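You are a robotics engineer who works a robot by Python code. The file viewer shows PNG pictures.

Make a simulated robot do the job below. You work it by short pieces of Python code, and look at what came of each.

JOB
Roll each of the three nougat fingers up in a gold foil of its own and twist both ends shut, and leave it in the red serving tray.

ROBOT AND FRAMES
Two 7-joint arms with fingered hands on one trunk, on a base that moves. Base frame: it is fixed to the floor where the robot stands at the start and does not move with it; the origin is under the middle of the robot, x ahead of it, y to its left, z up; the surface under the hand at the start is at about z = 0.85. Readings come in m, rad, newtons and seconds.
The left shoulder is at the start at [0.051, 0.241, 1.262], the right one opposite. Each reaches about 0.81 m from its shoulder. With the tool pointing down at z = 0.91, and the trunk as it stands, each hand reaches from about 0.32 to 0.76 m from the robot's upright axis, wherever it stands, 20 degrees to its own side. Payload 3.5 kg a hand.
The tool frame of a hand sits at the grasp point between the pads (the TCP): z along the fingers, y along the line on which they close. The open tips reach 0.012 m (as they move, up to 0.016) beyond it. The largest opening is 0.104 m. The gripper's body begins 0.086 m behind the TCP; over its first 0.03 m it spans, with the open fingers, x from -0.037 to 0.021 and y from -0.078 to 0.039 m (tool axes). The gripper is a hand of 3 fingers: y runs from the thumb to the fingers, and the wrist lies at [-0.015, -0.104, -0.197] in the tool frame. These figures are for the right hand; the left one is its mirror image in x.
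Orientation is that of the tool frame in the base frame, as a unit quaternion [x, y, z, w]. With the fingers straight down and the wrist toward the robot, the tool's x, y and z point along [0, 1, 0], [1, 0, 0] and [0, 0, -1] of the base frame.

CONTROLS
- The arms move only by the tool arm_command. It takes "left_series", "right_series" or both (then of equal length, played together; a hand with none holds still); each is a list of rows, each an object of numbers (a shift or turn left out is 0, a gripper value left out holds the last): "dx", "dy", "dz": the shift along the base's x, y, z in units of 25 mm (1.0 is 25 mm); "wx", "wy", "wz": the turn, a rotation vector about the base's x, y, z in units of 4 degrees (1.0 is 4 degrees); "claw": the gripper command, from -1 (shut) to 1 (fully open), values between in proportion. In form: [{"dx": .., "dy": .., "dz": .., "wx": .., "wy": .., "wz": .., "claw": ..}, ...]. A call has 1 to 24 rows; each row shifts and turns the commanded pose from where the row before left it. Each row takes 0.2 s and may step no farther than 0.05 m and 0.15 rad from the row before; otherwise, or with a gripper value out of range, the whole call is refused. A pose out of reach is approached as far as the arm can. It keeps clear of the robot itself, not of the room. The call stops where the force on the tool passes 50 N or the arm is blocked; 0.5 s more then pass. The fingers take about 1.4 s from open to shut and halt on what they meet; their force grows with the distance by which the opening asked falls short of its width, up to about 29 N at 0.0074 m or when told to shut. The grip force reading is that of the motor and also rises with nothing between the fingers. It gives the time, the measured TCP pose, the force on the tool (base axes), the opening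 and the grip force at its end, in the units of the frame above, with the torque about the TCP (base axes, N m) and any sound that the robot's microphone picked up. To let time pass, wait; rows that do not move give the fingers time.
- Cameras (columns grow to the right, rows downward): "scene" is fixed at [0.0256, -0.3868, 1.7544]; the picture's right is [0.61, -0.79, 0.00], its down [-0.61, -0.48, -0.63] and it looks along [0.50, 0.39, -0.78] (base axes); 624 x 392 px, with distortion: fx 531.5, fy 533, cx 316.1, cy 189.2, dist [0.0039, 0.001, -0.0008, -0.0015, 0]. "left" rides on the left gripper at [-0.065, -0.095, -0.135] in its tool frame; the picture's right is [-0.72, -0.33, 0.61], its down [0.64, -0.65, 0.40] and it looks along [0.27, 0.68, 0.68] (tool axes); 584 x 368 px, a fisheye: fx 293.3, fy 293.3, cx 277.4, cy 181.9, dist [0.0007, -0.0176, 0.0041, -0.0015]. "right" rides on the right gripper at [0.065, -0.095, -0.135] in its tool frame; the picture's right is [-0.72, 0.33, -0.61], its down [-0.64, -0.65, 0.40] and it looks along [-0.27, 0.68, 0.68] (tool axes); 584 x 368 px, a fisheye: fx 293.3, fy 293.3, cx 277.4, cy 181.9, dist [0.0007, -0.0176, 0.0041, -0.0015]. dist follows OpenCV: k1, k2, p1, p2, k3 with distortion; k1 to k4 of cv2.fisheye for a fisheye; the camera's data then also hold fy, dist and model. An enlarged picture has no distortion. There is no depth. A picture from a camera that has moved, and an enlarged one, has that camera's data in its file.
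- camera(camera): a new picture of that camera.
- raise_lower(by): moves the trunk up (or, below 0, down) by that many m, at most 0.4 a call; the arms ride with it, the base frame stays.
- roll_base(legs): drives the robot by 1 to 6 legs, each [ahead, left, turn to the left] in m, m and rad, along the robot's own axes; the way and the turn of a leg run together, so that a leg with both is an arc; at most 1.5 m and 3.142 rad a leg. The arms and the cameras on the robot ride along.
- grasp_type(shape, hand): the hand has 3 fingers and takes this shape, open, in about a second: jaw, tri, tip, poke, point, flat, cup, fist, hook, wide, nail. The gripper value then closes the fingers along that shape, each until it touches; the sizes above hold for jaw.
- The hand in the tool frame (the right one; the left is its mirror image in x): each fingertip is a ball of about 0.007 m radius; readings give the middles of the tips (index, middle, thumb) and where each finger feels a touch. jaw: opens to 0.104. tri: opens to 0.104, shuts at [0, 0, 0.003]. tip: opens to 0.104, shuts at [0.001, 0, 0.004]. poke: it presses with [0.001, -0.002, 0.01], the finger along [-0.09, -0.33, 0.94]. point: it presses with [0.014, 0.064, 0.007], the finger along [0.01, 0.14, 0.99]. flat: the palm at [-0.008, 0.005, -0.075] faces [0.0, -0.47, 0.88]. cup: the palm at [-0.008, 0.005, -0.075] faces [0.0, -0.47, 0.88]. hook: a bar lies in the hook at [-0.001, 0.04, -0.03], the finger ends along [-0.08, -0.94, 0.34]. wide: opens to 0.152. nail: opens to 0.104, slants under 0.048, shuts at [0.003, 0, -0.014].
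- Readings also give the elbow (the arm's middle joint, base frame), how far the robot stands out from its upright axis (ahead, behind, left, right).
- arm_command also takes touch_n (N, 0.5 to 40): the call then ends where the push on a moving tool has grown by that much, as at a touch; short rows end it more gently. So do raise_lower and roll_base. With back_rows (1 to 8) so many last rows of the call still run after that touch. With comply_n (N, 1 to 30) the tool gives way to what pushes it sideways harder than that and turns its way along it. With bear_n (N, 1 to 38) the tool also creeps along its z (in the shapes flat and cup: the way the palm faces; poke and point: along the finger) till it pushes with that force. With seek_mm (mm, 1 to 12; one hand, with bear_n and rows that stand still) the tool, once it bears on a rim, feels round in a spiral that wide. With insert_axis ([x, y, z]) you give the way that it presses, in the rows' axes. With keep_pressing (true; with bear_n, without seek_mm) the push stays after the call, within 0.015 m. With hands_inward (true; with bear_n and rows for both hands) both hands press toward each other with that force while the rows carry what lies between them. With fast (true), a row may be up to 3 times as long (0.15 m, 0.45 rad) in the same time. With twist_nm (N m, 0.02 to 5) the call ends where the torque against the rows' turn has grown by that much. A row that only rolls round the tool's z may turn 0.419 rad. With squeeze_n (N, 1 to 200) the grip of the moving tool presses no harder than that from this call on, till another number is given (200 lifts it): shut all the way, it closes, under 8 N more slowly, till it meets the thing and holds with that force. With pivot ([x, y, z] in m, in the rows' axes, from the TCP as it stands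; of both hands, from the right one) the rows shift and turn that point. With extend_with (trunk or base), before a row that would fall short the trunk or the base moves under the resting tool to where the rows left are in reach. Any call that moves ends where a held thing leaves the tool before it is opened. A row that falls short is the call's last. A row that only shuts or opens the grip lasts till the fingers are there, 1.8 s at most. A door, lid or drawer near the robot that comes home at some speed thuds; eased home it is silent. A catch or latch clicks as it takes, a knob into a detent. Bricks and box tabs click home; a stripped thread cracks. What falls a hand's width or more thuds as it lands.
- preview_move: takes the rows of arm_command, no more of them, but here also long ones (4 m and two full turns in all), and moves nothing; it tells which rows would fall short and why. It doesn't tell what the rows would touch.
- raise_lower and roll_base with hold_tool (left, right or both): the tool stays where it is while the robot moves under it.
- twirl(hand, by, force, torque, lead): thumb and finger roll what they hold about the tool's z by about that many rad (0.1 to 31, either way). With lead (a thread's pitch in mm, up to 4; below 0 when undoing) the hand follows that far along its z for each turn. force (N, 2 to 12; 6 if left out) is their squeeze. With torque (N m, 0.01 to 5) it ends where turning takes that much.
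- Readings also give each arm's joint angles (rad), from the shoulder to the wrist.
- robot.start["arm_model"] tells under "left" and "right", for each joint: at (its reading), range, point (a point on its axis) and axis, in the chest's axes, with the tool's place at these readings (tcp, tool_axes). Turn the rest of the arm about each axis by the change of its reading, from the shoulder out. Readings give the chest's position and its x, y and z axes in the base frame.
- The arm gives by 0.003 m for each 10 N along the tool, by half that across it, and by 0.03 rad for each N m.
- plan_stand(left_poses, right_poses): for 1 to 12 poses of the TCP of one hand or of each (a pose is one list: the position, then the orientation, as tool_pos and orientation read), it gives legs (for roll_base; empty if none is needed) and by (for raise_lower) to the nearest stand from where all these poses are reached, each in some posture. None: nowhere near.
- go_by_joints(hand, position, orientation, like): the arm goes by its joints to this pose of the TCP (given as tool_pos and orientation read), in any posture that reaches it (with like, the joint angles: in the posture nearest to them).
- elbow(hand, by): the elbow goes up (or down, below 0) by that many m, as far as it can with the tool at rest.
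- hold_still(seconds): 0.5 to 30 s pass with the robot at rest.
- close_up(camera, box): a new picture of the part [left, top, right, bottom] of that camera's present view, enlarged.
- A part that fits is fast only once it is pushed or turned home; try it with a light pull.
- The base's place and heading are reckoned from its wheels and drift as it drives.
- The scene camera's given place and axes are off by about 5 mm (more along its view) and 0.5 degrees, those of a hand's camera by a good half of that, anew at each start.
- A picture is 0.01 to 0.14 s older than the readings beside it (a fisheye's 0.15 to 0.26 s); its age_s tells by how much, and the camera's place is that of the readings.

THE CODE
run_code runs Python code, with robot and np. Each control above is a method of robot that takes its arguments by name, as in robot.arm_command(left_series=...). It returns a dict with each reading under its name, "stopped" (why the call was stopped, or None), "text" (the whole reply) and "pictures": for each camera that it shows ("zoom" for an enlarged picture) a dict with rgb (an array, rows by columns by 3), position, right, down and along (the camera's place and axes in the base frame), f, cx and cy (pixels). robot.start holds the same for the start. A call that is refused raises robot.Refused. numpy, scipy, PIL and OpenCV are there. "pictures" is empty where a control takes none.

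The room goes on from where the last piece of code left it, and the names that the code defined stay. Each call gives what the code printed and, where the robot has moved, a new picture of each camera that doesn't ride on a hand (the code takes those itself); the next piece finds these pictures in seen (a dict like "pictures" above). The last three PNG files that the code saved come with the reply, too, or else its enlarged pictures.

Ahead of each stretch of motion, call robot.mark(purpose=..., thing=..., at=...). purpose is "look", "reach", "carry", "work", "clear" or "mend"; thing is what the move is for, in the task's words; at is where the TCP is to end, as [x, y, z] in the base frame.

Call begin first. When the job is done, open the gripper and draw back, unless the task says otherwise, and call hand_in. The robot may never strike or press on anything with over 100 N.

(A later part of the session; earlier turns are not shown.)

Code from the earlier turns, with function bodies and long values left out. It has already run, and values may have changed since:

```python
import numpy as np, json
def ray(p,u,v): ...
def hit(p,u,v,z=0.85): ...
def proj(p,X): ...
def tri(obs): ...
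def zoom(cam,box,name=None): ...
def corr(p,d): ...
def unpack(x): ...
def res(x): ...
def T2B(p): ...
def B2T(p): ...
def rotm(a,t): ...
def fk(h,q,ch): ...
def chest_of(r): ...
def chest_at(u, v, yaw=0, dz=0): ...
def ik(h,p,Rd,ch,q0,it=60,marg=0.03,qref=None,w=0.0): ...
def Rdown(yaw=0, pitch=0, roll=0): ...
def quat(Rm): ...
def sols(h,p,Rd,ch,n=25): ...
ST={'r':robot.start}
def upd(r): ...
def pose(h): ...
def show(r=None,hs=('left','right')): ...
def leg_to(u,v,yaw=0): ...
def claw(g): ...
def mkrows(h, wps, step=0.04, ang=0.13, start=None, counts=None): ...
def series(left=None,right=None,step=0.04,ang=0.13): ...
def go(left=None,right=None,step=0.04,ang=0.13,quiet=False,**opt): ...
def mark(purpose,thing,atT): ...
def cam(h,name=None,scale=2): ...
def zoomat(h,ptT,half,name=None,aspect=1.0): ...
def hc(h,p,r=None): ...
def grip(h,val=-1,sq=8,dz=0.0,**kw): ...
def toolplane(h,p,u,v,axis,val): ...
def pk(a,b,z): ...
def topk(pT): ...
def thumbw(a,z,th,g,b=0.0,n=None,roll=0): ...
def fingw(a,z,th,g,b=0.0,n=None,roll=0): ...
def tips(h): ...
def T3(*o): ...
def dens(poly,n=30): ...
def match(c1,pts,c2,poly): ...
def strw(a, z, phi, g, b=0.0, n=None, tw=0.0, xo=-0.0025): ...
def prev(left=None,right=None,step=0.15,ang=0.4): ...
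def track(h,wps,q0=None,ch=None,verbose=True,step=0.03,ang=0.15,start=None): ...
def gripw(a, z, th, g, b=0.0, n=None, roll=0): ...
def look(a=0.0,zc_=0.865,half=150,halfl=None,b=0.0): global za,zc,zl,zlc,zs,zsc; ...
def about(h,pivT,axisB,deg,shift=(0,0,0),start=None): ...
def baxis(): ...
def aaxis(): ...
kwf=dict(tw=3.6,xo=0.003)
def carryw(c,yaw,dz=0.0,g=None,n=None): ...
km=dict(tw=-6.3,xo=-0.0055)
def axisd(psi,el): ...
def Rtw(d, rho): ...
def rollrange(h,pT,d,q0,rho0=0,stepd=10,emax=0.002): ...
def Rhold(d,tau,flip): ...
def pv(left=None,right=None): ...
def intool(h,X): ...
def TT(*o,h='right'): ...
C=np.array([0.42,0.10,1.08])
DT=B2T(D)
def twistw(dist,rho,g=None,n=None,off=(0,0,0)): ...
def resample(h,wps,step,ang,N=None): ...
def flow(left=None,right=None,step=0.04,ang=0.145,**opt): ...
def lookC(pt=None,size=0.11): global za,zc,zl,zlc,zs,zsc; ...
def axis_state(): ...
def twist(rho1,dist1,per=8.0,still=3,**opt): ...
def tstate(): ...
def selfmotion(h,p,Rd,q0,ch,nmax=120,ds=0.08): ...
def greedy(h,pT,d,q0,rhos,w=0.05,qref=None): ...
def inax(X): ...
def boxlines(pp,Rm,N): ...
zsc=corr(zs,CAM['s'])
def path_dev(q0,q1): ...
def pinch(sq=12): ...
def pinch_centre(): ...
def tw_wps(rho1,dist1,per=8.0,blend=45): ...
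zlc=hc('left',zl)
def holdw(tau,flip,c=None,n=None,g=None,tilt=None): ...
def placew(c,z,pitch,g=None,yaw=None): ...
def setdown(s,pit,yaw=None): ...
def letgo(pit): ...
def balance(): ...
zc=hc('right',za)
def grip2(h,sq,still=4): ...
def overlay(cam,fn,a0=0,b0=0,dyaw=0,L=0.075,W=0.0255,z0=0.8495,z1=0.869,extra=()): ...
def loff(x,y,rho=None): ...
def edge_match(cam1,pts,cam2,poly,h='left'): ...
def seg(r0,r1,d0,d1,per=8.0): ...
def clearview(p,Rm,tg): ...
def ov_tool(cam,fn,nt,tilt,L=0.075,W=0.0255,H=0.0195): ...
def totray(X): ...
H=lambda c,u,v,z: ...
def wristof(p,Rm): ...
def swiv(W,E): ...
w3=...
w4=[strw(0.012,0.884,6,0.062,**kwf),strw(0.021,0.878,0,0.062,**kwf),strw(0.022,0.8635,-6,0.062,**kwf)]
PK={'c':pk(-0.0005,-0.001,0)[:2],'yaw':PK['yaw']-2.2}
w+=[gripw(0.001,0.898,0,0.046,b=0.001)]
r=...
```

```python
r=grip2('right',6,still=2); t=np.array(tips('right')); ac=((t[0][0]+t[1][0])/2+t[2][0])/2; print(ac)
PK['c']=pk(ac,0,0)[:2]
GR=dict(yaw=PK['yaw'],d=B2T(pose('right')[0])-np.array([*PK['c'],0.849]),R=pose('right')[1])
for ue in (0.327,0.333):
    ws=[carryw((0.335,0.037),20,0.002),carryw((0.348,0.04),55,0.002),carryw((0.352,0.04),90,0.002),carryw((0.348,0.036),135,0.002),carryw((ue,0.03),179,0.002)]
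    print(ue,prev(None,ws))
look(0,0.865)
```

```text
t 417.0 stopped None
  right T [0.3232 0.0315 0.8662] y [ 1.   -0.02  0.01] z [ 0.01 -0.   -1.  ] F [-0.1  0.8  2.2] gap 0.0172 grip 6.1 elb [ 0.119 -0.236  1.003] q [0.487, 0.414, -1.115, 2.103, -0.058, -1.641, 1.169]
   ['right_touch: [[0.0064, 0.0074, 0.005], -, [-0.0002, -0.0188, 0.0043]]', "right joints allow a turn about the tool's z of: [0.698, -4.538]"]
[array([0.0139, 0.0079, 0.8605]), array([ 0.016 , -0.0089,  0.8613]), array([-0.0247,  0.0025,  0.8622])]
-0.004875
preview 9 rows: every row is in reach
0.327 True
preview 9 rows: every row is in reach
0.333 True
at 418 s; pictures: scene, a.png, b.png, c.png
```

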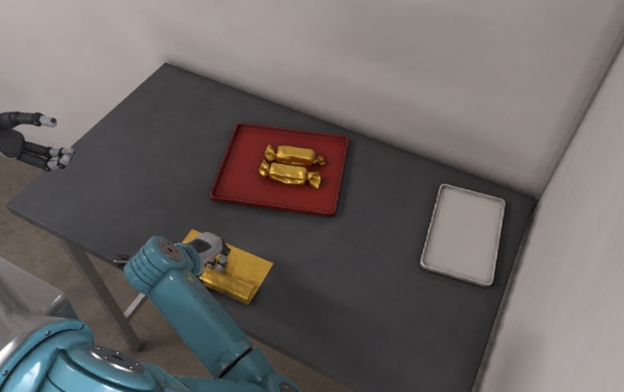

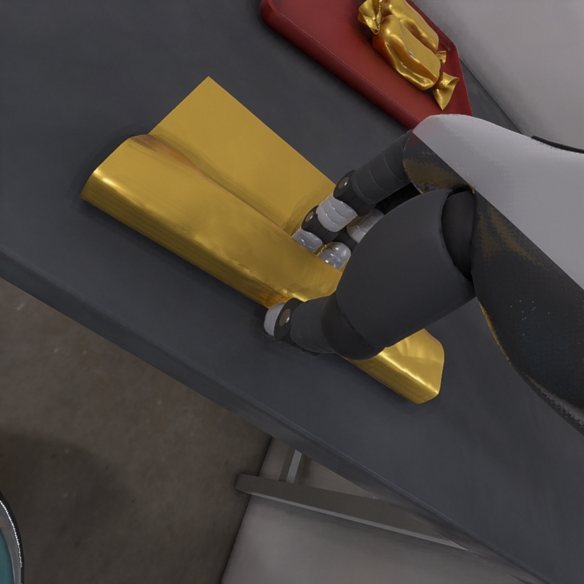

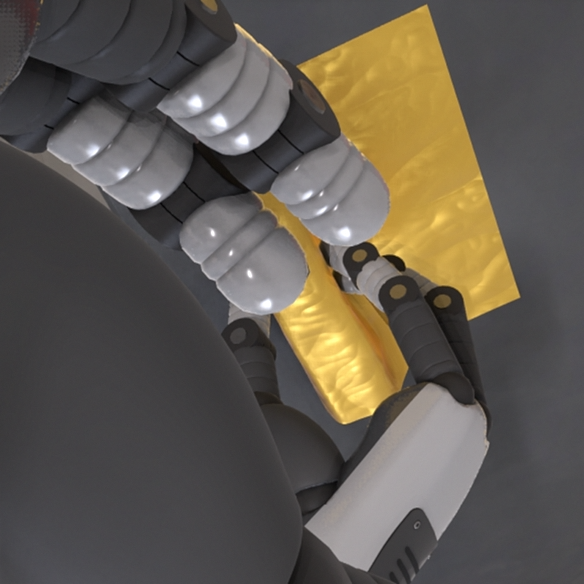

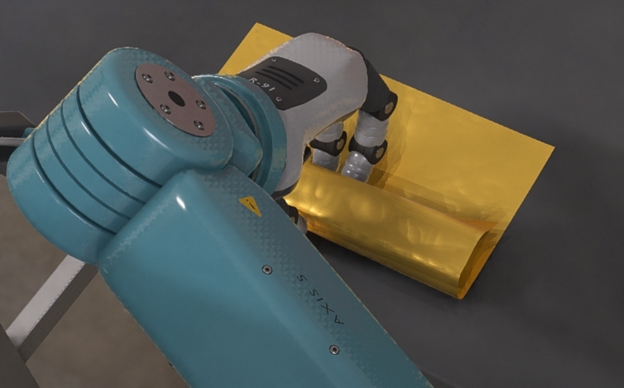

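```python
F=np.array([T3((zc,209,76),(zlc,427,5),(zsc,256,22))[0],T3((zlc,520,297),(zsc,556,147))[0]]); print(F)
dy=np.degrees(np.arctan2(-(F[0][0]-F[1][0]),F[0][1]-F[1][1])); print('yaw',dy,'edge',F.mean(0))
GR['yaw']=PK['yaw']+dy
ws=[carryw((0.335,0.037),20,0.002),carryw((0.348,0.04),55,0.002),carryw((0.352,0.04),90,0.002),carryw((0.346,0.036),135,0.002),carryw((0.326,0.03),180,0.001)]
mark('work','nougat finger in its foil',ws[-1][0])
r=flow(right=ws); print(r['stands out'])
PK={'c':np.array([0.326,0.03]),'yaw':0.0}
look(-0.02,0.86)
```

```text
[[ 0.0802  0.1017  0.8501]
 [ 0.0923 -0.089   0.8486]]
yaw 3.6305757848983515 edge [0.0862 0.0064 0.8494]
t 422.5 stopped None
  right T [0.3205 0.0277 0.8663] y [-1.    0.06  0.  ] z [-0. -0. -1.] F [ 0.3 -0.6  0.2] gap 0.0177 grip 6.4 elb [ 0.261 -0.181  1.129] q [1.169, 0.237, -1.482, 1.244, 1.698, -1.707, -2.065]
   ['right_touch: [[0.0062, 0.007, 0.0051], -, [0.0001, -0.0176, 0.0039]]', "right joints allow a turn about the tool's z of: [3.84, -1.396]"]
[0.54, 0.24, 0.464, 0.35]
at 423 s; pictures: scene, a.png, b.png, c.png
```

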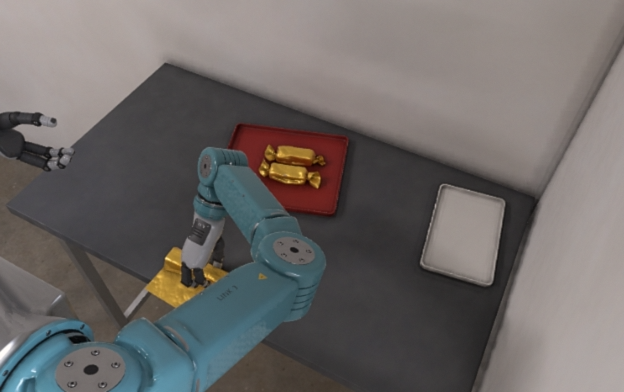

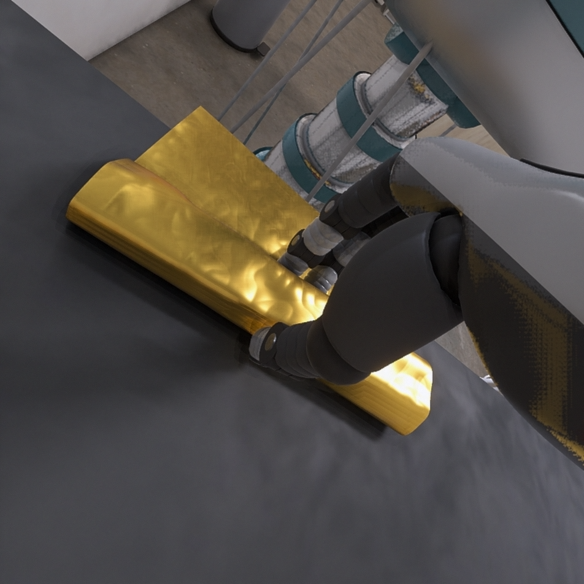

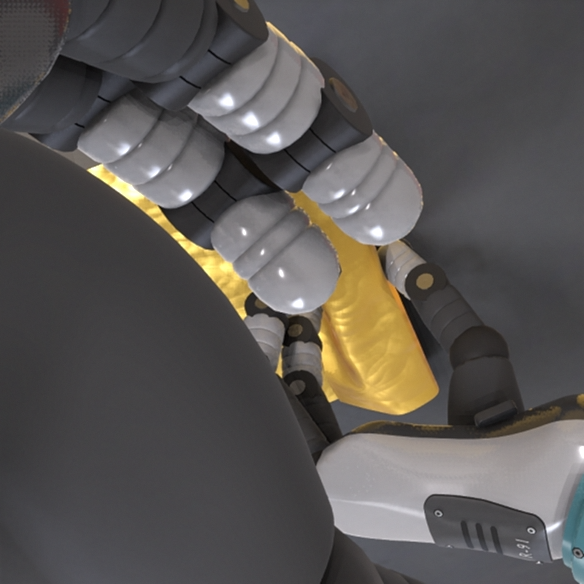

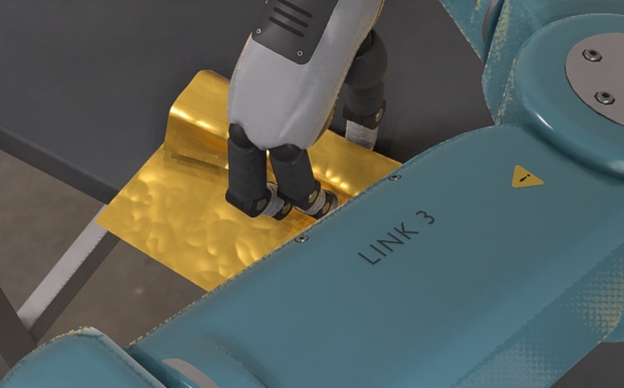

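```python
p0=B2T(pose('right')[0])
r=go(right=[(p0+[0,0,-0.002],None,None,2)],quiet=True,touch_n=1.5); print(r['stopped'],B2T(pose('right')[0]),r['right_ft_force'])
p0=B2T(pose('right')[0])
w0=[(p0+[0,0,0.001],None,0.038,3),(p0+[0,0,0.035],None,0.042,1)]
w1=[(np.array([0.30,0.03,0.912]),Rdown(135,0,-5),0.045),strw(-0.065,0.908,25,0.045,**km),strw(-0.111,0.872,45,0.045,**km)]
if prev(None,w0+w1):
    mark('reach','second flap of the gold foil',strw(-0.075,0.835,50,0.045,**km)[0])
    r=go(right=w0,quiet=True)
    r=flow(right=w1); print(r['stands out'],tips('right'))
    look(-0.04,0.855)
```

```text
stopped in row 2 (right hand): the force on the tool changed by as much as was asked; the commanded pose now lies on the row's line, as far along as the tool got [0.3198 0.0276 0.8665] [-1.1, 0.1, 0.2]
preview 7 rows: every row is in reach
t 429.1 stopped None
  right T [0.2094 0.0277 0.8698] y [-0.08  0.99 -0.08] z [ 0.7   0.   -0.71] F [ 0.2  0.2 -0.3] gap 0.0447 grip 0.0 elb [ 0.04  -0.347  1.048] q [0.269, 0.855, -1.367, 2.416, -0.265, -0.866, -0.293]
   ["right joints allow a turn about the tool's z of: [1.222, -1.047]"]
[0.398, 0.24, 0.464, 0.516] [array([-0.1201,  0.0264,  0.8601]), array([-0.1097,  0.0275,  0.8726]), array([-0.1121, -0.0324,  0.8698])]
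at 429 s; pictures: scene, a.png, b.png, c.png
```

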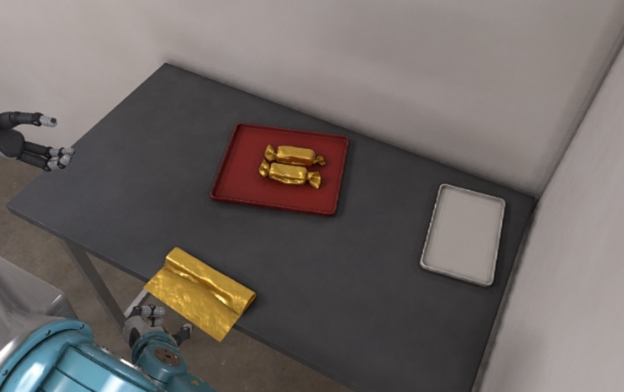

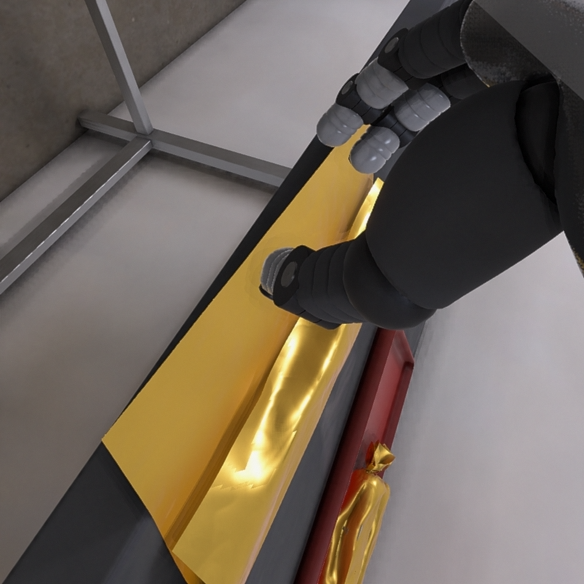

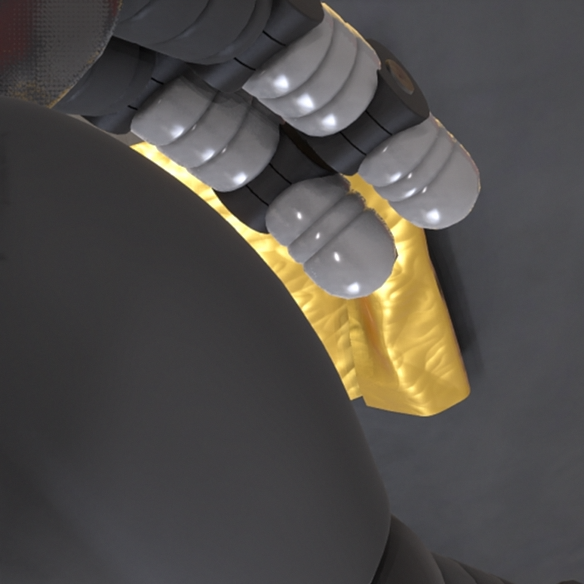

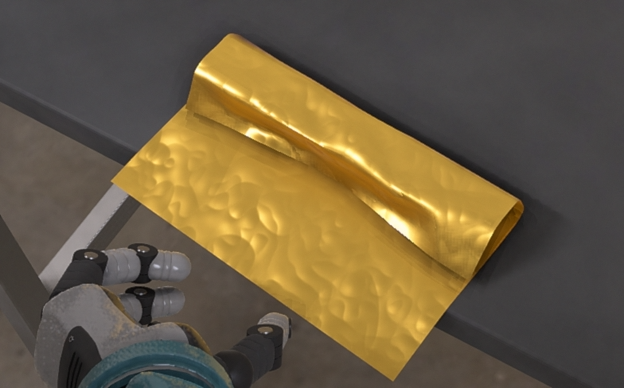

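```python
e=T3((zc,102,440),(zsc,392,381)); e2=topk(B2T(hit(zsc,111,181,e[0][2]))); print(e,e2)
d=e2-e[0]; dy=np.degrees(np.arctan2(-d[0],d[1])); m=(e2+e[0])/2; print('yaw',dy,'edge mid',m)
print('tube end',T3((zlc,468,392),(zsc,523,208)),T3((zlc,364,402),(zsc,470,281)))
print([topk(B2T(hit(zsc,u,v,0.87))).round(4).tolist() for u,v in ((233,33),(370,112),(515,196))])
c_=np.cos(np.radians(dy)); s_=np.sin(np.radians(dy)); a0,b0=m[0]+0.0855*c_,m[1]+0.0855*s_; print(a0,b0)
overlay(zsc,'c.png',a0,b0,dy); overlay(zlc,'b.png',a0,b0,dy)
```

```text
(array([-0.1016, -0.0878,  0.8452]), [0.0001, 0.0001]) [-0.0783  0.103   0.8452]
yaw -6.97505481237707 edge mid [-0.0899  0.0076  0.8452]
tube end (array([ 0.0013, -0.1018,  0.8628]), [0.0009, 0.0009]) (array([-0.0417, -0.095 ,  0.8502]), [0.0003, 0.0003])
[[0.0144, 0.0878, 0.87], [0.0079, -0.0048, 0.87], [0.0012, -0.0972, 0.87]]
-0.00506338379388814 -0.0028000178238956307
at 429 s; pictures: c.png, b.png
```

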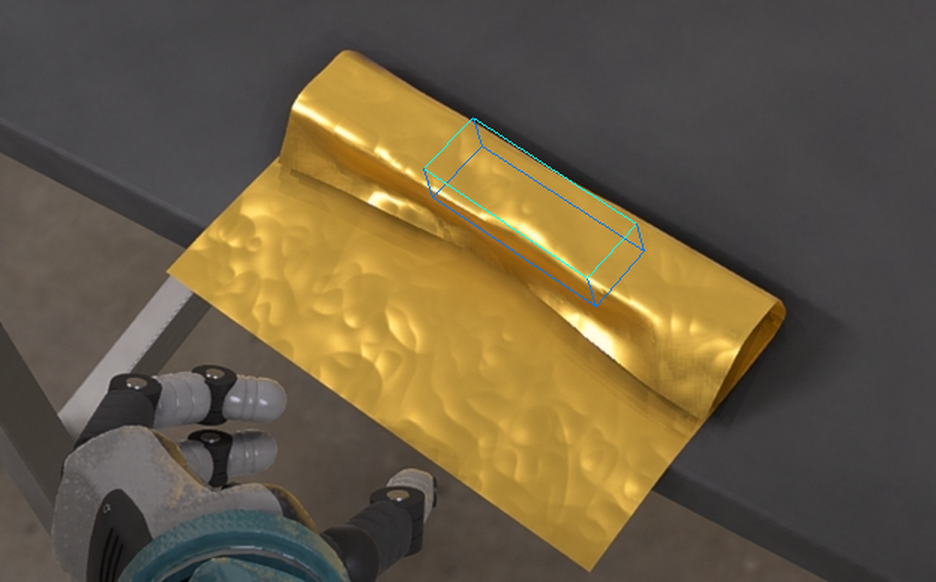

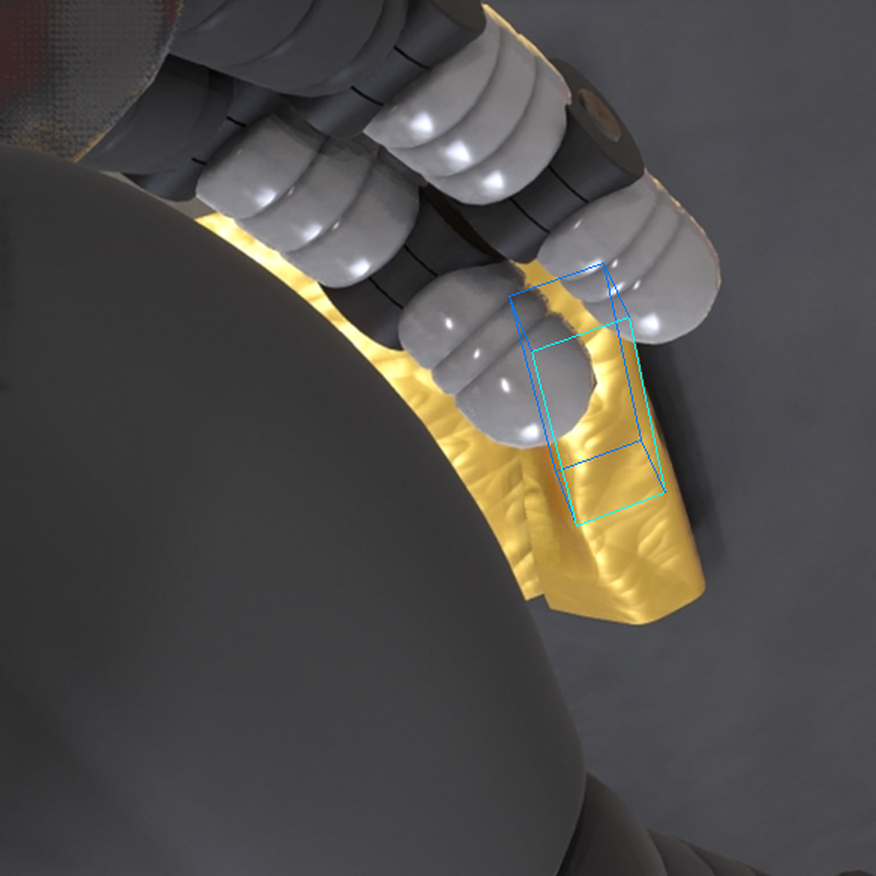

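```python
PK={'c':pk(-0.005,-0.004,0)[:2],'yaw':-5.0}
w2=[strw(-0.108,0.833,50,0.045,n=2,**km),strw(-0.072,0.832,50,0.045,n=2,**km)]
w3=[strw(-0.069,0.864,49,0.045,**km),strw(-0.054,0.887,44,0.045,**km),strw(-0.031,0.900,35,0.05,**km),strw(-0.006,0.902,26,0.058,**km),strw(0.004,0.891,19,0.062,**km),strw(0.008,0.883,10,0.062,**km)]
w4=[strw(0.012,0.884,6,0.062,**kwf),strw(0.021,0.879,0,0.062,**kwf),strw(0.0225,0.8635,-6,0.062,**kwf)]
if prev(None,w2+w3+w4):
    mark('work','second flap of the gold foil',w4[-1][0])
    r=go(right=w2,quiet=True,touch_n=4); print(r['stopped'],tips('right'))
    if not r['stopped']:
        r=go(right=[x+(2,) for x in w3[:5]],step=0.03); print(tips('right'))
    look(-0.005,0.865)
```

```text
preview 11 rows: every row is in reach
None [array([-0.0813,  0.0284,  0.8194]), array([-0.0723,  0.0294,  0.8329]), array([-0.0742, -0.0304,  0.8299])]
t 435.1 stopped None
  right T [0.318  0.0275 0.8941] y [-0.02  1.   -0.04] z [ 0.32 -0.03 -0.95] F [ 0.2 -0.8  0. ] gap 0.0606 grip 0.0 elb [ 0.158 -0.327  1.089] q [0.792, 0.756, -1.216, 2.126, 0.869, -0.962, -0.463]
   ["right joints allow a turn about the tool's z of: [1.92, -4.014]"]
[array([-0.0116,  0.0383,  0.8863]), array([0.005 , 0.0404, 0.8941]), array([ 0.003 , -0.0377,  0.8928])]
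at 435 s; pictures: scene, a.png, b.png, c.png
```

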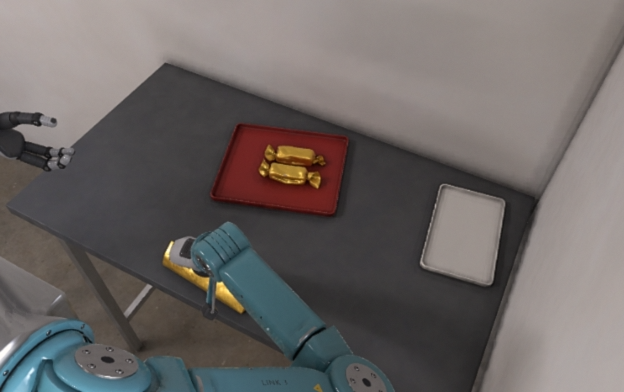

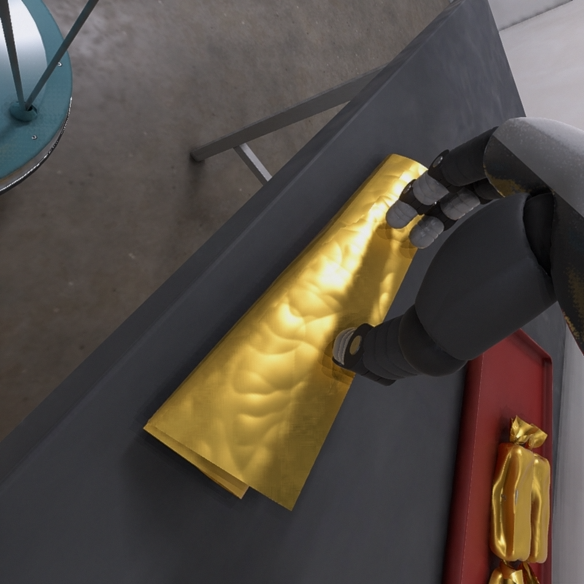

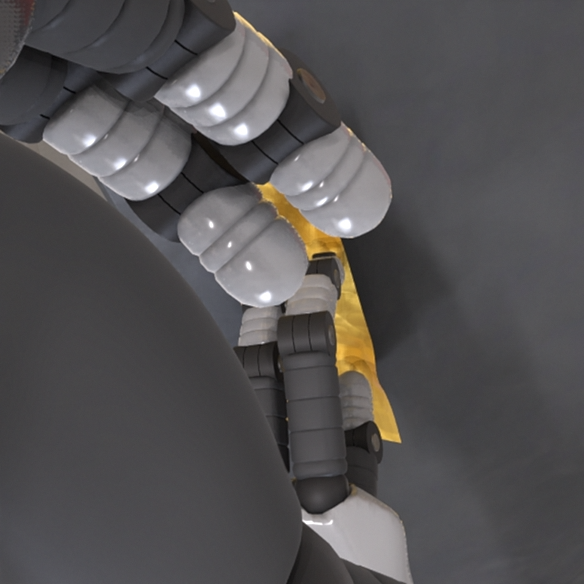

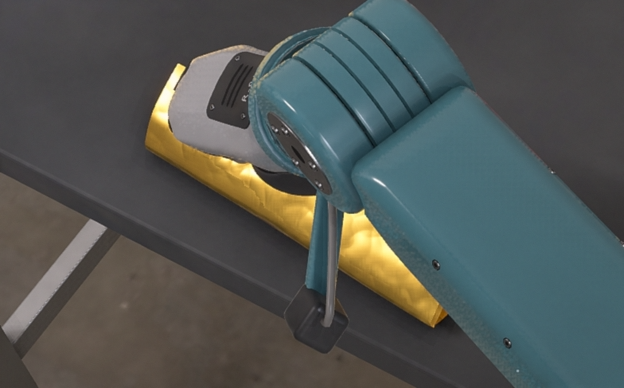

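```python
ec=T3((zc,291,510),(zlc,401,442)); print('flap corner',ec,'near fold',T3((zc,144,429),(zsc,434,327)),topk(B2T(hit(zsc,146,148,0.852))),'far fold',topk(B2T(hit(zc,241,498,0.851))))
r=go(right=[x+(2,) for x in w3[5:]+w4],touch_n=6); print(tips('right'))
look(0.0,0.865)
```

```text
flap corner (array([ 0.0164, -0.0899,  0.8912]), [0.0007, 0.0007]) near fold (array([-0.0277, -0.0953,  0.8593]), [0.0011, 0.0011]) [-0.0266  0.0996  0.852 ] far fold [ 0.0292 -0.0928  0.851 ]
t 437.6 stopped None
  right T [0.347  0.0235 0.8665] y [ 0.15  0.99 -0.01] z [-0.1   0.01 -0.99] F [0.7 0.6 0.1] gap 0.0608 grip 0.0 elb [ 0.186 -0.295  1.086] q [0.857, 0.63, -1.154, 1.709, 1.353, -1.033, -0.553]
   ["right joints allow a turn about the tool's z of: [2.094, -2.618]"]
[array([0.022 , 0.0381, 0.8621]), array([0.0404, 0.0369, 0.8622]), array([ 0.0239, -0.0395,  0.8637])]
at 438 s; pictures: scene, a.png, b.png, c.png
```

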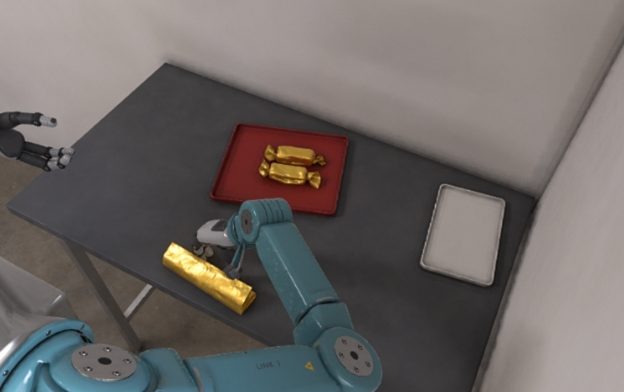

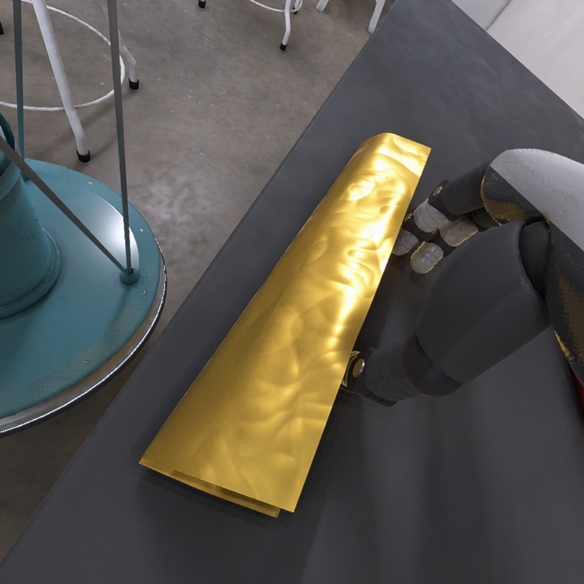

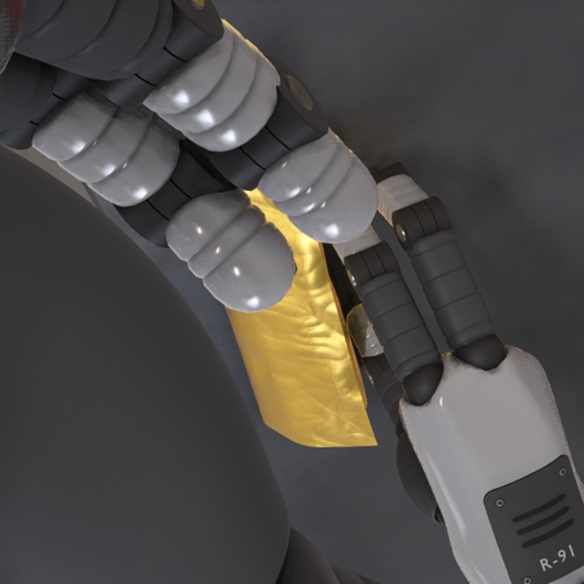

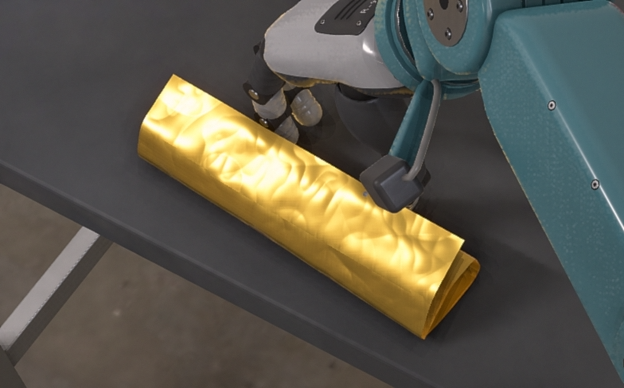

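```python
print('near fold R',T3((zc,139,462),(zsc,424,339)),'far fold R',T3((zc,277,516),(zsc,478,262)))
print('flap corners',T3((zc,293,512),(zsc,465,240),(zlc,377,445)),T3((zc,431,148),(zsc,173,73)))
print('near fold L',topk(B2T(hit(zsc,138,153,0.853))),'mid',topk(B2T(hit(zsc,280,247,0.853))))
zz=zoom('scene',[228,278,268,322],'c.png'); zA=zoomat('right',pk(-0.005,-0.09,0.865),45,'a.png')
```

```text
near fold R (array([-0.0292, -0.0941,  0.8531]), [0.0003, 0.0003]) far fold R (array([ 0.0174, -0.0938,  0.8599]), [0.0006, 0.0006])
flap corners (array([ 0.0126, -0.0917,  0.8874]), [0.0006, 0.0001, 0.0007]) (array([0.0098, 0.0991, 0.8851]), [0.0002, 0.0002])
near fold L [-0.026   0.1003  0.853 ] mid [-0.0285  0.0001  0.853 ]
at 438 s; pictures: c.png, a.png
```

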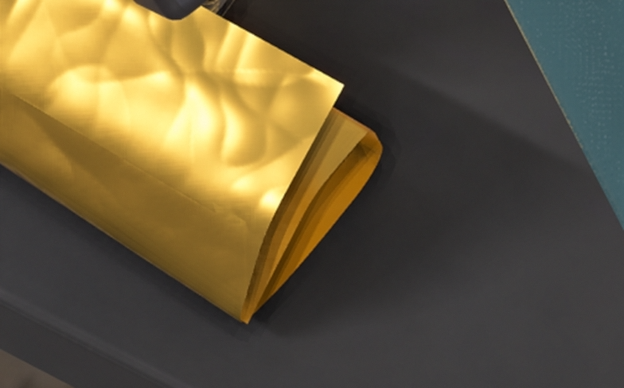

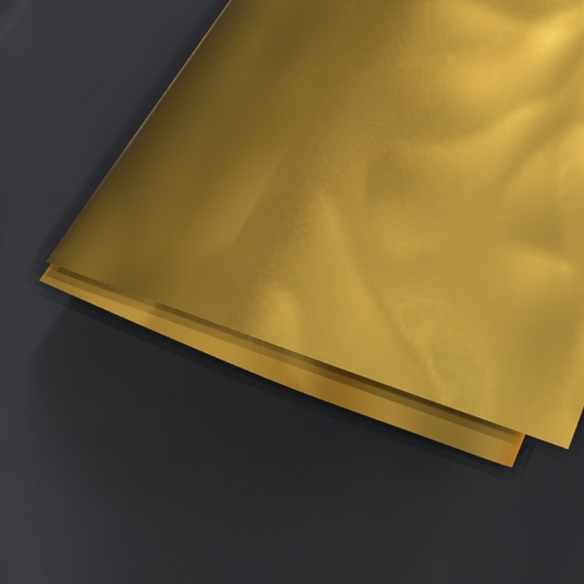

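```python
w=[strw(0.034,0.872,-4,0.062,**kwf),strw(0.034,0.908,0,0.062,**kwf),gripw(-0.003,0.908,0,0.058,b=0.002)]
mark('reach','nougat finger in its foil',pk(-0.003,0.002,0.866))
r=flow(right=w,quiet=True)
if not r['stopped']: r=go(right=[gripw(-0.003,0.882,0,0.058,b=0.002,n=2),gripw(-0.003,0.8625,0,0.056,b=0.002,n=3)],touch_n=2.5)
print(tips('right'))
look(0.0,0.868)
```

```text
t 443.2 stopped None
  right T [0.3159 0.028  0.8663] y [ 1.   -0.08 -0.  ] z [-0.  0. -1.] F [-0.2 -0.4  0.1] gap 0.0562 grip 0.1 elb [ 0.122 -0.237  1.004] q [0.503, 0.414, -1.145, 2.114, -0.061, -1.695, 1.244]
   ["right joints allow a turn about the tool's z of: [0.698, -4.538]"]
[array([0.0296, 0.0078, 0.8623]), array([ 0.0309, -0.0094,  0.8621]), array([-0.0408,  0.0011,  0.8637])]
at 443 s; pictures: scene, a.png, b.png, c.png
```

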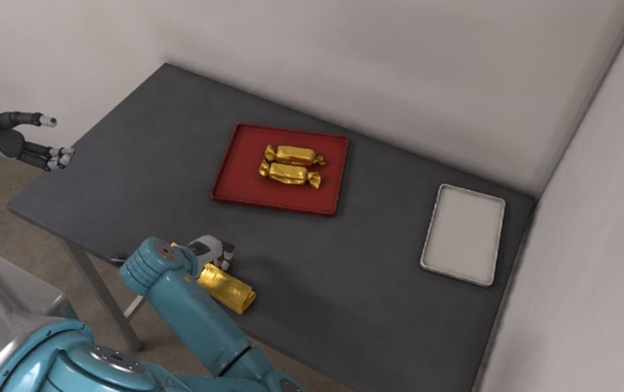

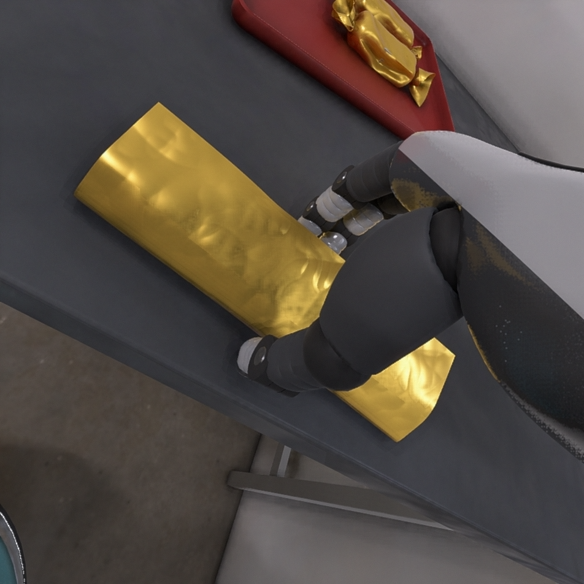

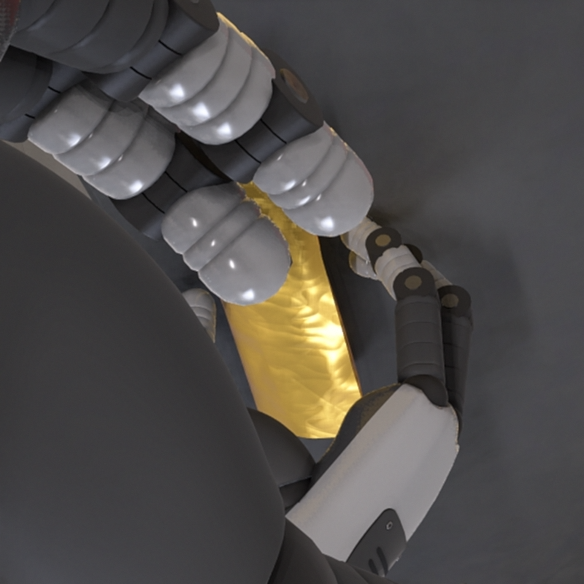

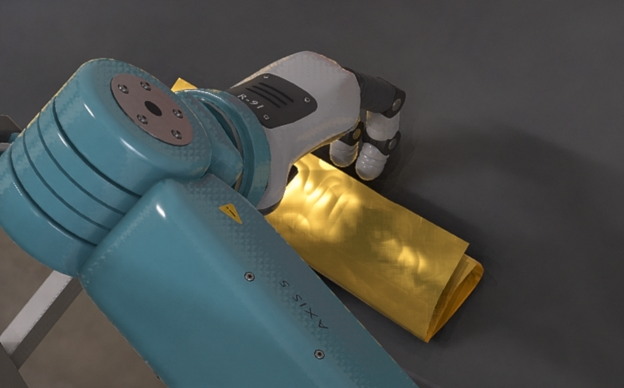

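```python
r=go(right=[gripw(0.004,0.862,0,0.034,b=0.002,n=3)],quiet=True,squeeze_n=8)
r=grip2('right',8,still=3); print(r['right_fingertips'])
look(0.0,0.868)
```

```text
t 445.8 stopped None
  right T [0.327  0.0271 0.8646] y [ 1.   -0.08 -0.  ] z [-0.  0. -1.] F [-0.7 -0.1  1.2] gap 0.0188 grip 6.3 elb [ 0.127 -0.236  1.004] q [0.517, 0.408, -1.131, 2.086, -0.044, -1.677, 1.232]
   ['right_touch: [-, [-0.0125, 0.0077, 0.0056], -]', "right joints allow a turn about the tool's z of: [0.698, -4.538]"]
[array([0.0199, 0.0075, 0.8603]), array([ 0.0194, -0.0097,  0.8594]), array([-0.0195,  0.0015,  0.86  ])]
[[0.0058, 0.0141, 0.0043], [-0.0114, 0.0135, 0.0052], [0.0, -0.0254, 0.0047]]
at 447 s; pictures: scene, a.png, b.png, c.png
```

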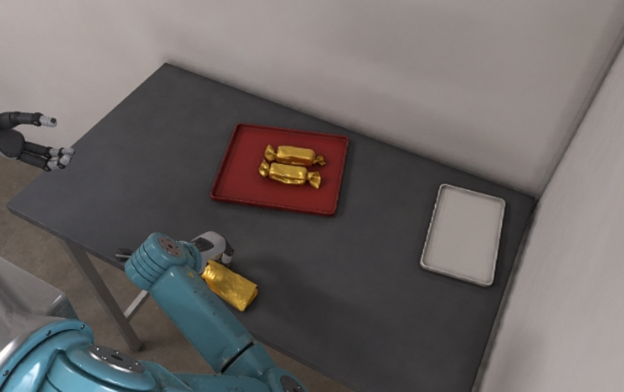

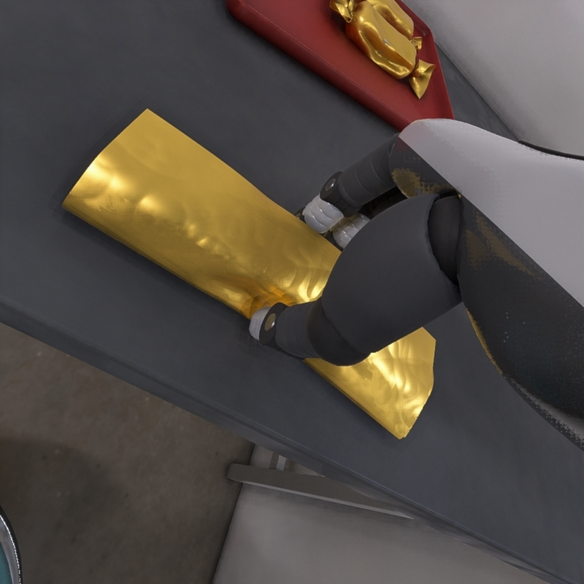

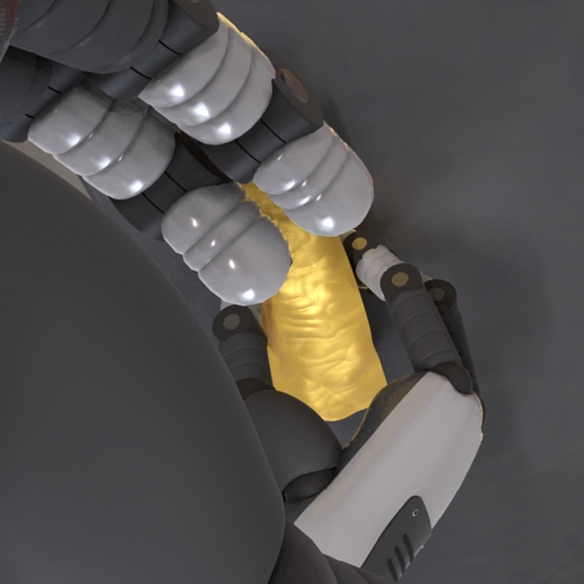

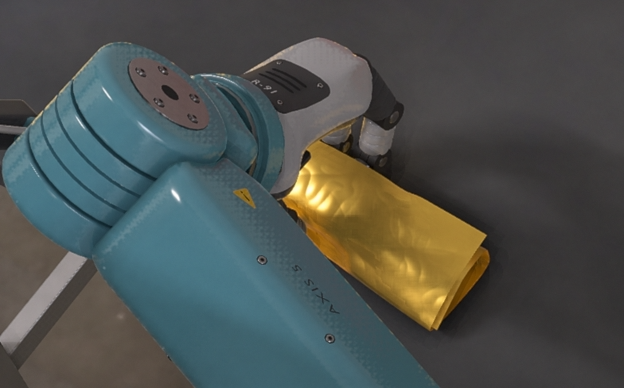

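```python
print('corners',TT((zc,147,109),(zsc,178,80)) , TT((zc,436,340),(zsc,487,235)), TT((zc,403,438),(zsc,432,331)))
TILT=0; NT=np.array([0.0,-0.0057,0.0055]); PC=np.zeros(3); OFF=np.zeros(3); tau=70
p0=B2T(pose('right')[0])
wr=[(p0+[0.008,0,0.04],None,None), holdw(65,0.25,(0.37,0.04,0.99)), holdw(55,0.62,(0.41,0.07,1.06)), holdw(tau,1)]
wl=[twistw(0.18,-170,0.065,off=(0,0,0.012)),twistw(0.14,-160,0.065)]
t=pv(wl,wr); print(t)
if 'every row' in t:
    mark('carry','nougat finger in its foil',wr[-1][0])
    r=flow(left=wl,right=wr)
    TW=dict(rho=-160,dist=0.14); OFF=axis_state()-C; print(OFF)
    lookC(C-0.04*DT,0.11)
```

```text
corners (array([ 0.0945,  0.0024, -0.0209]), [0.0007, 0.0007]) (array([-0.0919,  0.0222, -0.0073]), [0.0007, 0.0007]) (array([-0.0942, -0.0291,  0.009 ]), [0.0012, 0.0012])
every row is in reach
t 453.1 stopped None
  left T [0.3611 0.2293 1.0807] y [ 0.31  0.15 -0.94] z [ 0.42 -0.91 -0.  ] F [ 0.7 -0.6  0.7] gap 0.0623 grip 0.2 elb [0.036 0.459 0.987] q [0.129, 0.398, 0.012, 2.424, 0.97, -1.475, 2.405]
  right T [0.4144 0.0978 1.0843] y [-0.85 -0.39 -0.34] z [ 0.31  0.14 -0.94] F [-0.5  1.   0.2] gap 0.0182 grip 7.7 elb [ 0.292 -0.117  1.291] q [1.742, 0.021, -1.562, 1.168, 1.847, -1.84, -2.389]
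   ['right_touch: [[0.0068, 0.008, 0.0055], [-0.0105, 0.0078, 0.0045], [-0.0009, -0.0177, 0.0037]]', "left joints allow a turn about the tool's z of: [6.283, -0.873]", "right joints allow a turn about the tool's z of: [4.887, -0.873]"]
[0.001  0.0008 0.0011]
at 453 s; pictures: scene, a.png, b.png, c.png
```

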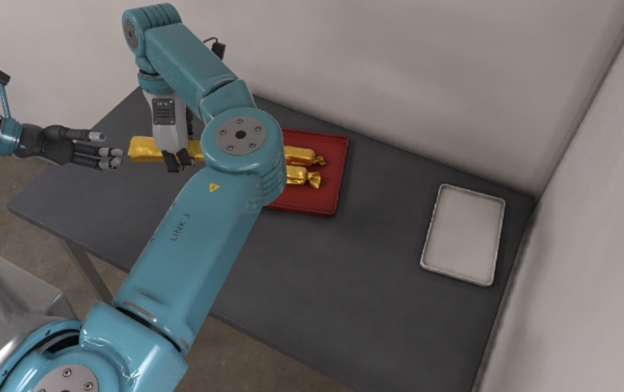

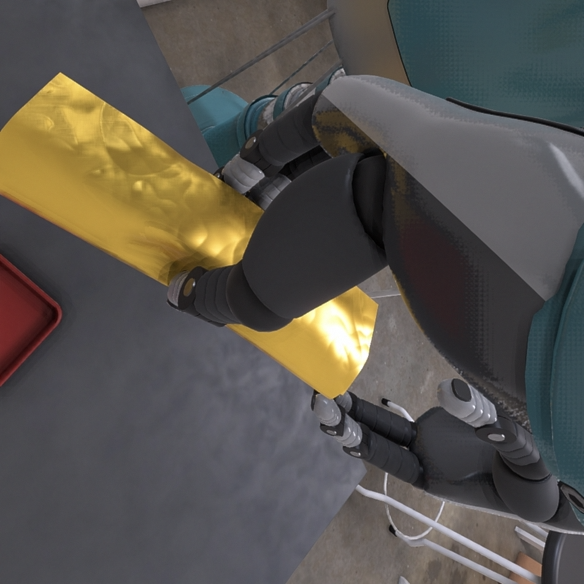

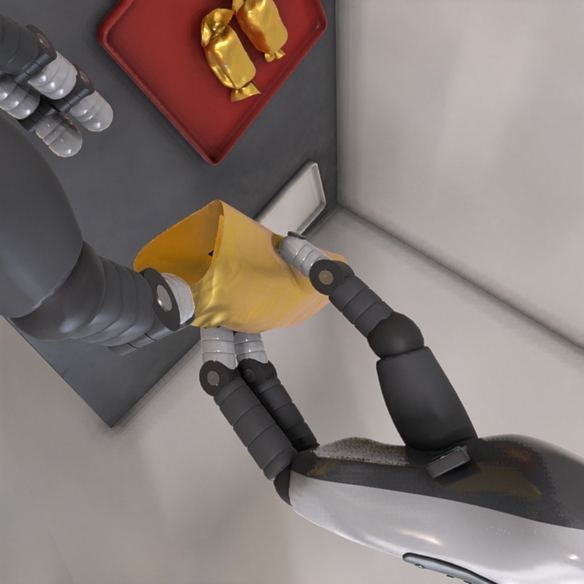

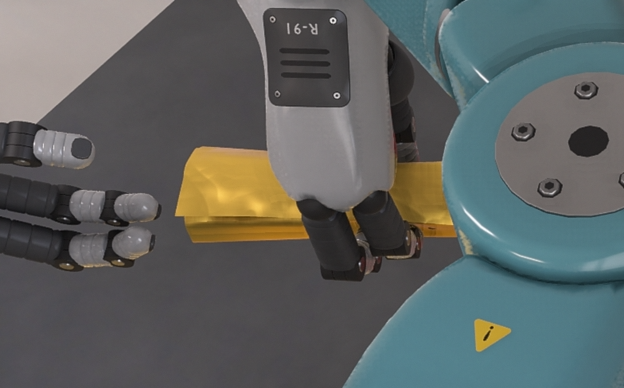

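```python
print('near fold',TT((zc,335,399),(zlc,220,200),(zsc,196,147),h='left'))
print('flap corner',TT((zc,377,303),(zsc,175,216),h='left'))
print('far fold',TT((zlc,135,257),(zsc,189,241),h='left'))
print('flap top',[toolplane('left',zlc,u,v,2,0.046).round(4).tolist() for u,v in ((212,265),(195,287),(170,228))])
print('axis',intool('left',T2B(axis_state())),ST['r']['left_fingertips'])
zB=zoomat('left',C-0.085*DT,50,'b.png'); cB=hc('left',zB)
```

```text
near fold (array([-0.0208, -0.0025,  0.0455]), [0.0016, 0.0008, 0.0016])
flap corner (array([ 0.0245, -0.025 ,  0.0495]), [0.0011, 0.0011])
far fold (array([0.0249, 0.0003, 0.0471]), [0.0011, 0.0011])
flap top [[-0.005, -0.0223, 0.046], [0.0052, -0.0254, 0.046], [0.0031, 0.0003, 0.046]]
axis [-0.0002 -0.0005  0.1417] [[-0.006, 0.0393, 0.0036], [0.0106, 0.0388, 0.0043], [-0.0003, -0.0397, 0.0035]]
at 453 s; pictures: b.png
```

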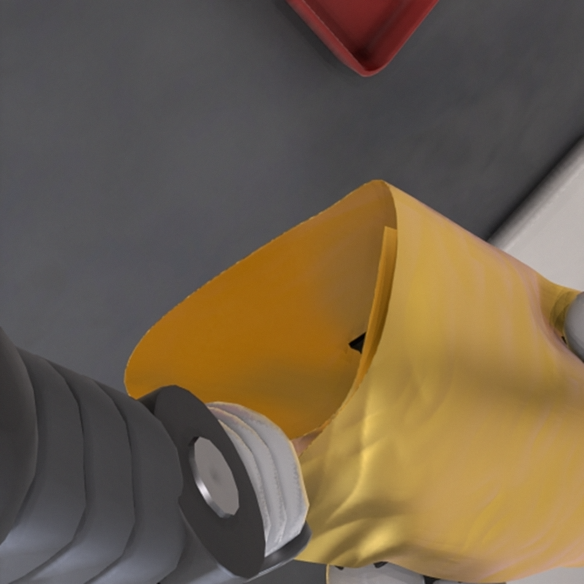

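```python
mark('reach','end of the gold foil',C-0.078*DT)
r=go(left=[twistw(0.108,-160,0.06,2,loff(0.001,-0.012)),twistw(0.079,-160,0.055,2,loff(0.001,-0.012)),twistw(0.078,-160,0.018,4,loff(0.001,-0.005))],touch_n=4,quiet=True); tstate()
lookC(C-0.06*DT,0.09)
```

```text
t 457.2 None rho -160 dist 0.0785 lateral 0.0060 pull L 0.2 R -0.5 M -0.038 -0.028 gap 0.0249 2.6 q [0.278, 0.283, -0.206, 2.354, 0.771, -1.496, 2.496]
    ['right_touch: [[0.007, 0.0078, 0.0046], [-0.0099, 0.0083, 0.0041], [-0.0017, -0.0181, 0.0047]]', "left joints allow a turn about the tool's z of: [6.283, -0.873]"]
at 459 s; pictures: scene, a.png, b.png, c.png
```

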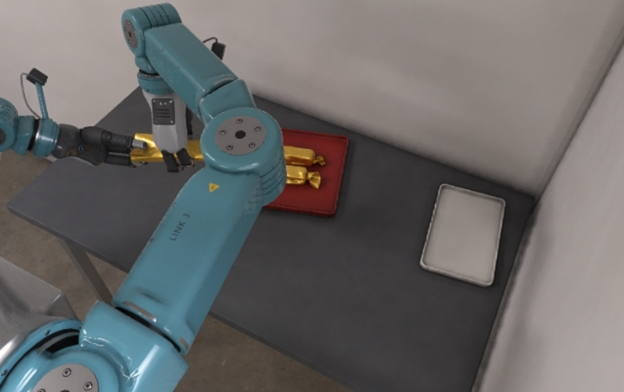

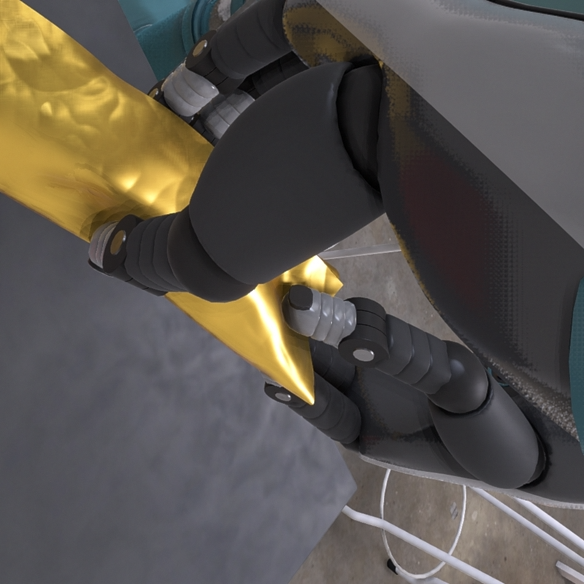

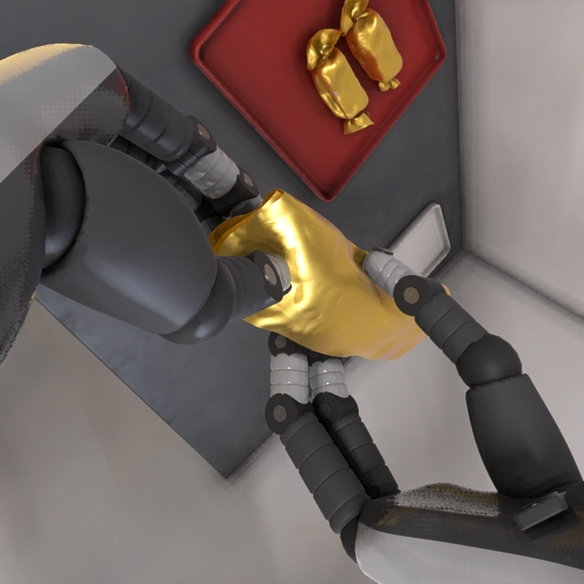

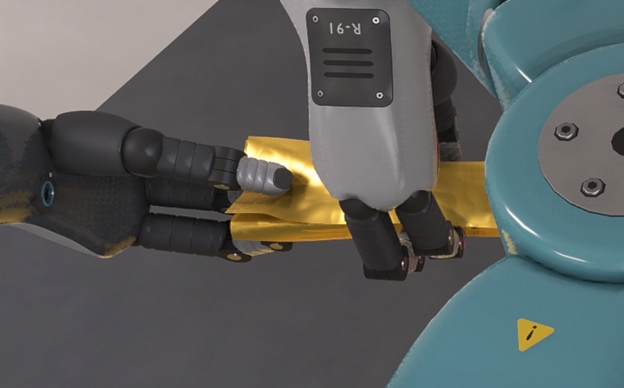

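```python
r=pinch(); PC=pinch_centre(); print(PC)
OFF=axis_state()-C
mark('work','end of the gold foil',C+OFF-0.061*DT)
if r['left_grip_force']>6:
    w=tw_wps(-70,0.074)+seg(-70,20,0.074,0.068)
    r=go(left=w,quiet=True); TW.update(rho=20,dist=0.068); tstate()
lookC(C-0.05*DT,0.09)
```

```text
t 460.2 None rho -160 dist 0.0785 lateral 0.0059 pull L 0.4 R -0.3 M -0.030 -0.023 gap 0.0001 11.7 q [0.278, 0.283, -0.206, 2.354, 0.771, -1.496, 2.496]
    ['left_mean force: [-0.16, -0.06, 0.02]', 'right_mean force: [0.24, -0.21, -0.23]', 'right_touch: [[0.0067, 0.0083, 0.0046], [-0.0112, 0.0077, 0.004], [-0.0021, -0.0186, 0.0043]]', "left joints allow a turn about the tool's z of: [6.283, -0.873]"]
[[-0.0058, 0.0041, 0.0037], [0.0115, 0.0011, 0.0041], [0.001, -0.0078, 0.0033]]
[ 0.0019 -0.0026  0.    ]
t 465.5 None rho 20 dist 0.0674 lateral 0.0030 pull L 1.2 R 1.3 M -0.047 -0.021 gap 0.0001 12.0 q [0.298, 0.353, -0.33, 1.58, -0.545, 1.107, 0.923]
    ['right_touch: [[0.0067, 0.0078, 0.0055], [-0.0098, 0.0081, 0.0055], [-0.0027, -0.0181, 0.0035]]', "left joints allow a turn about the tool's z of: [3.665, -4.014]"]
at 466 s; pictures: scene, a.png, b.png, c.png
```

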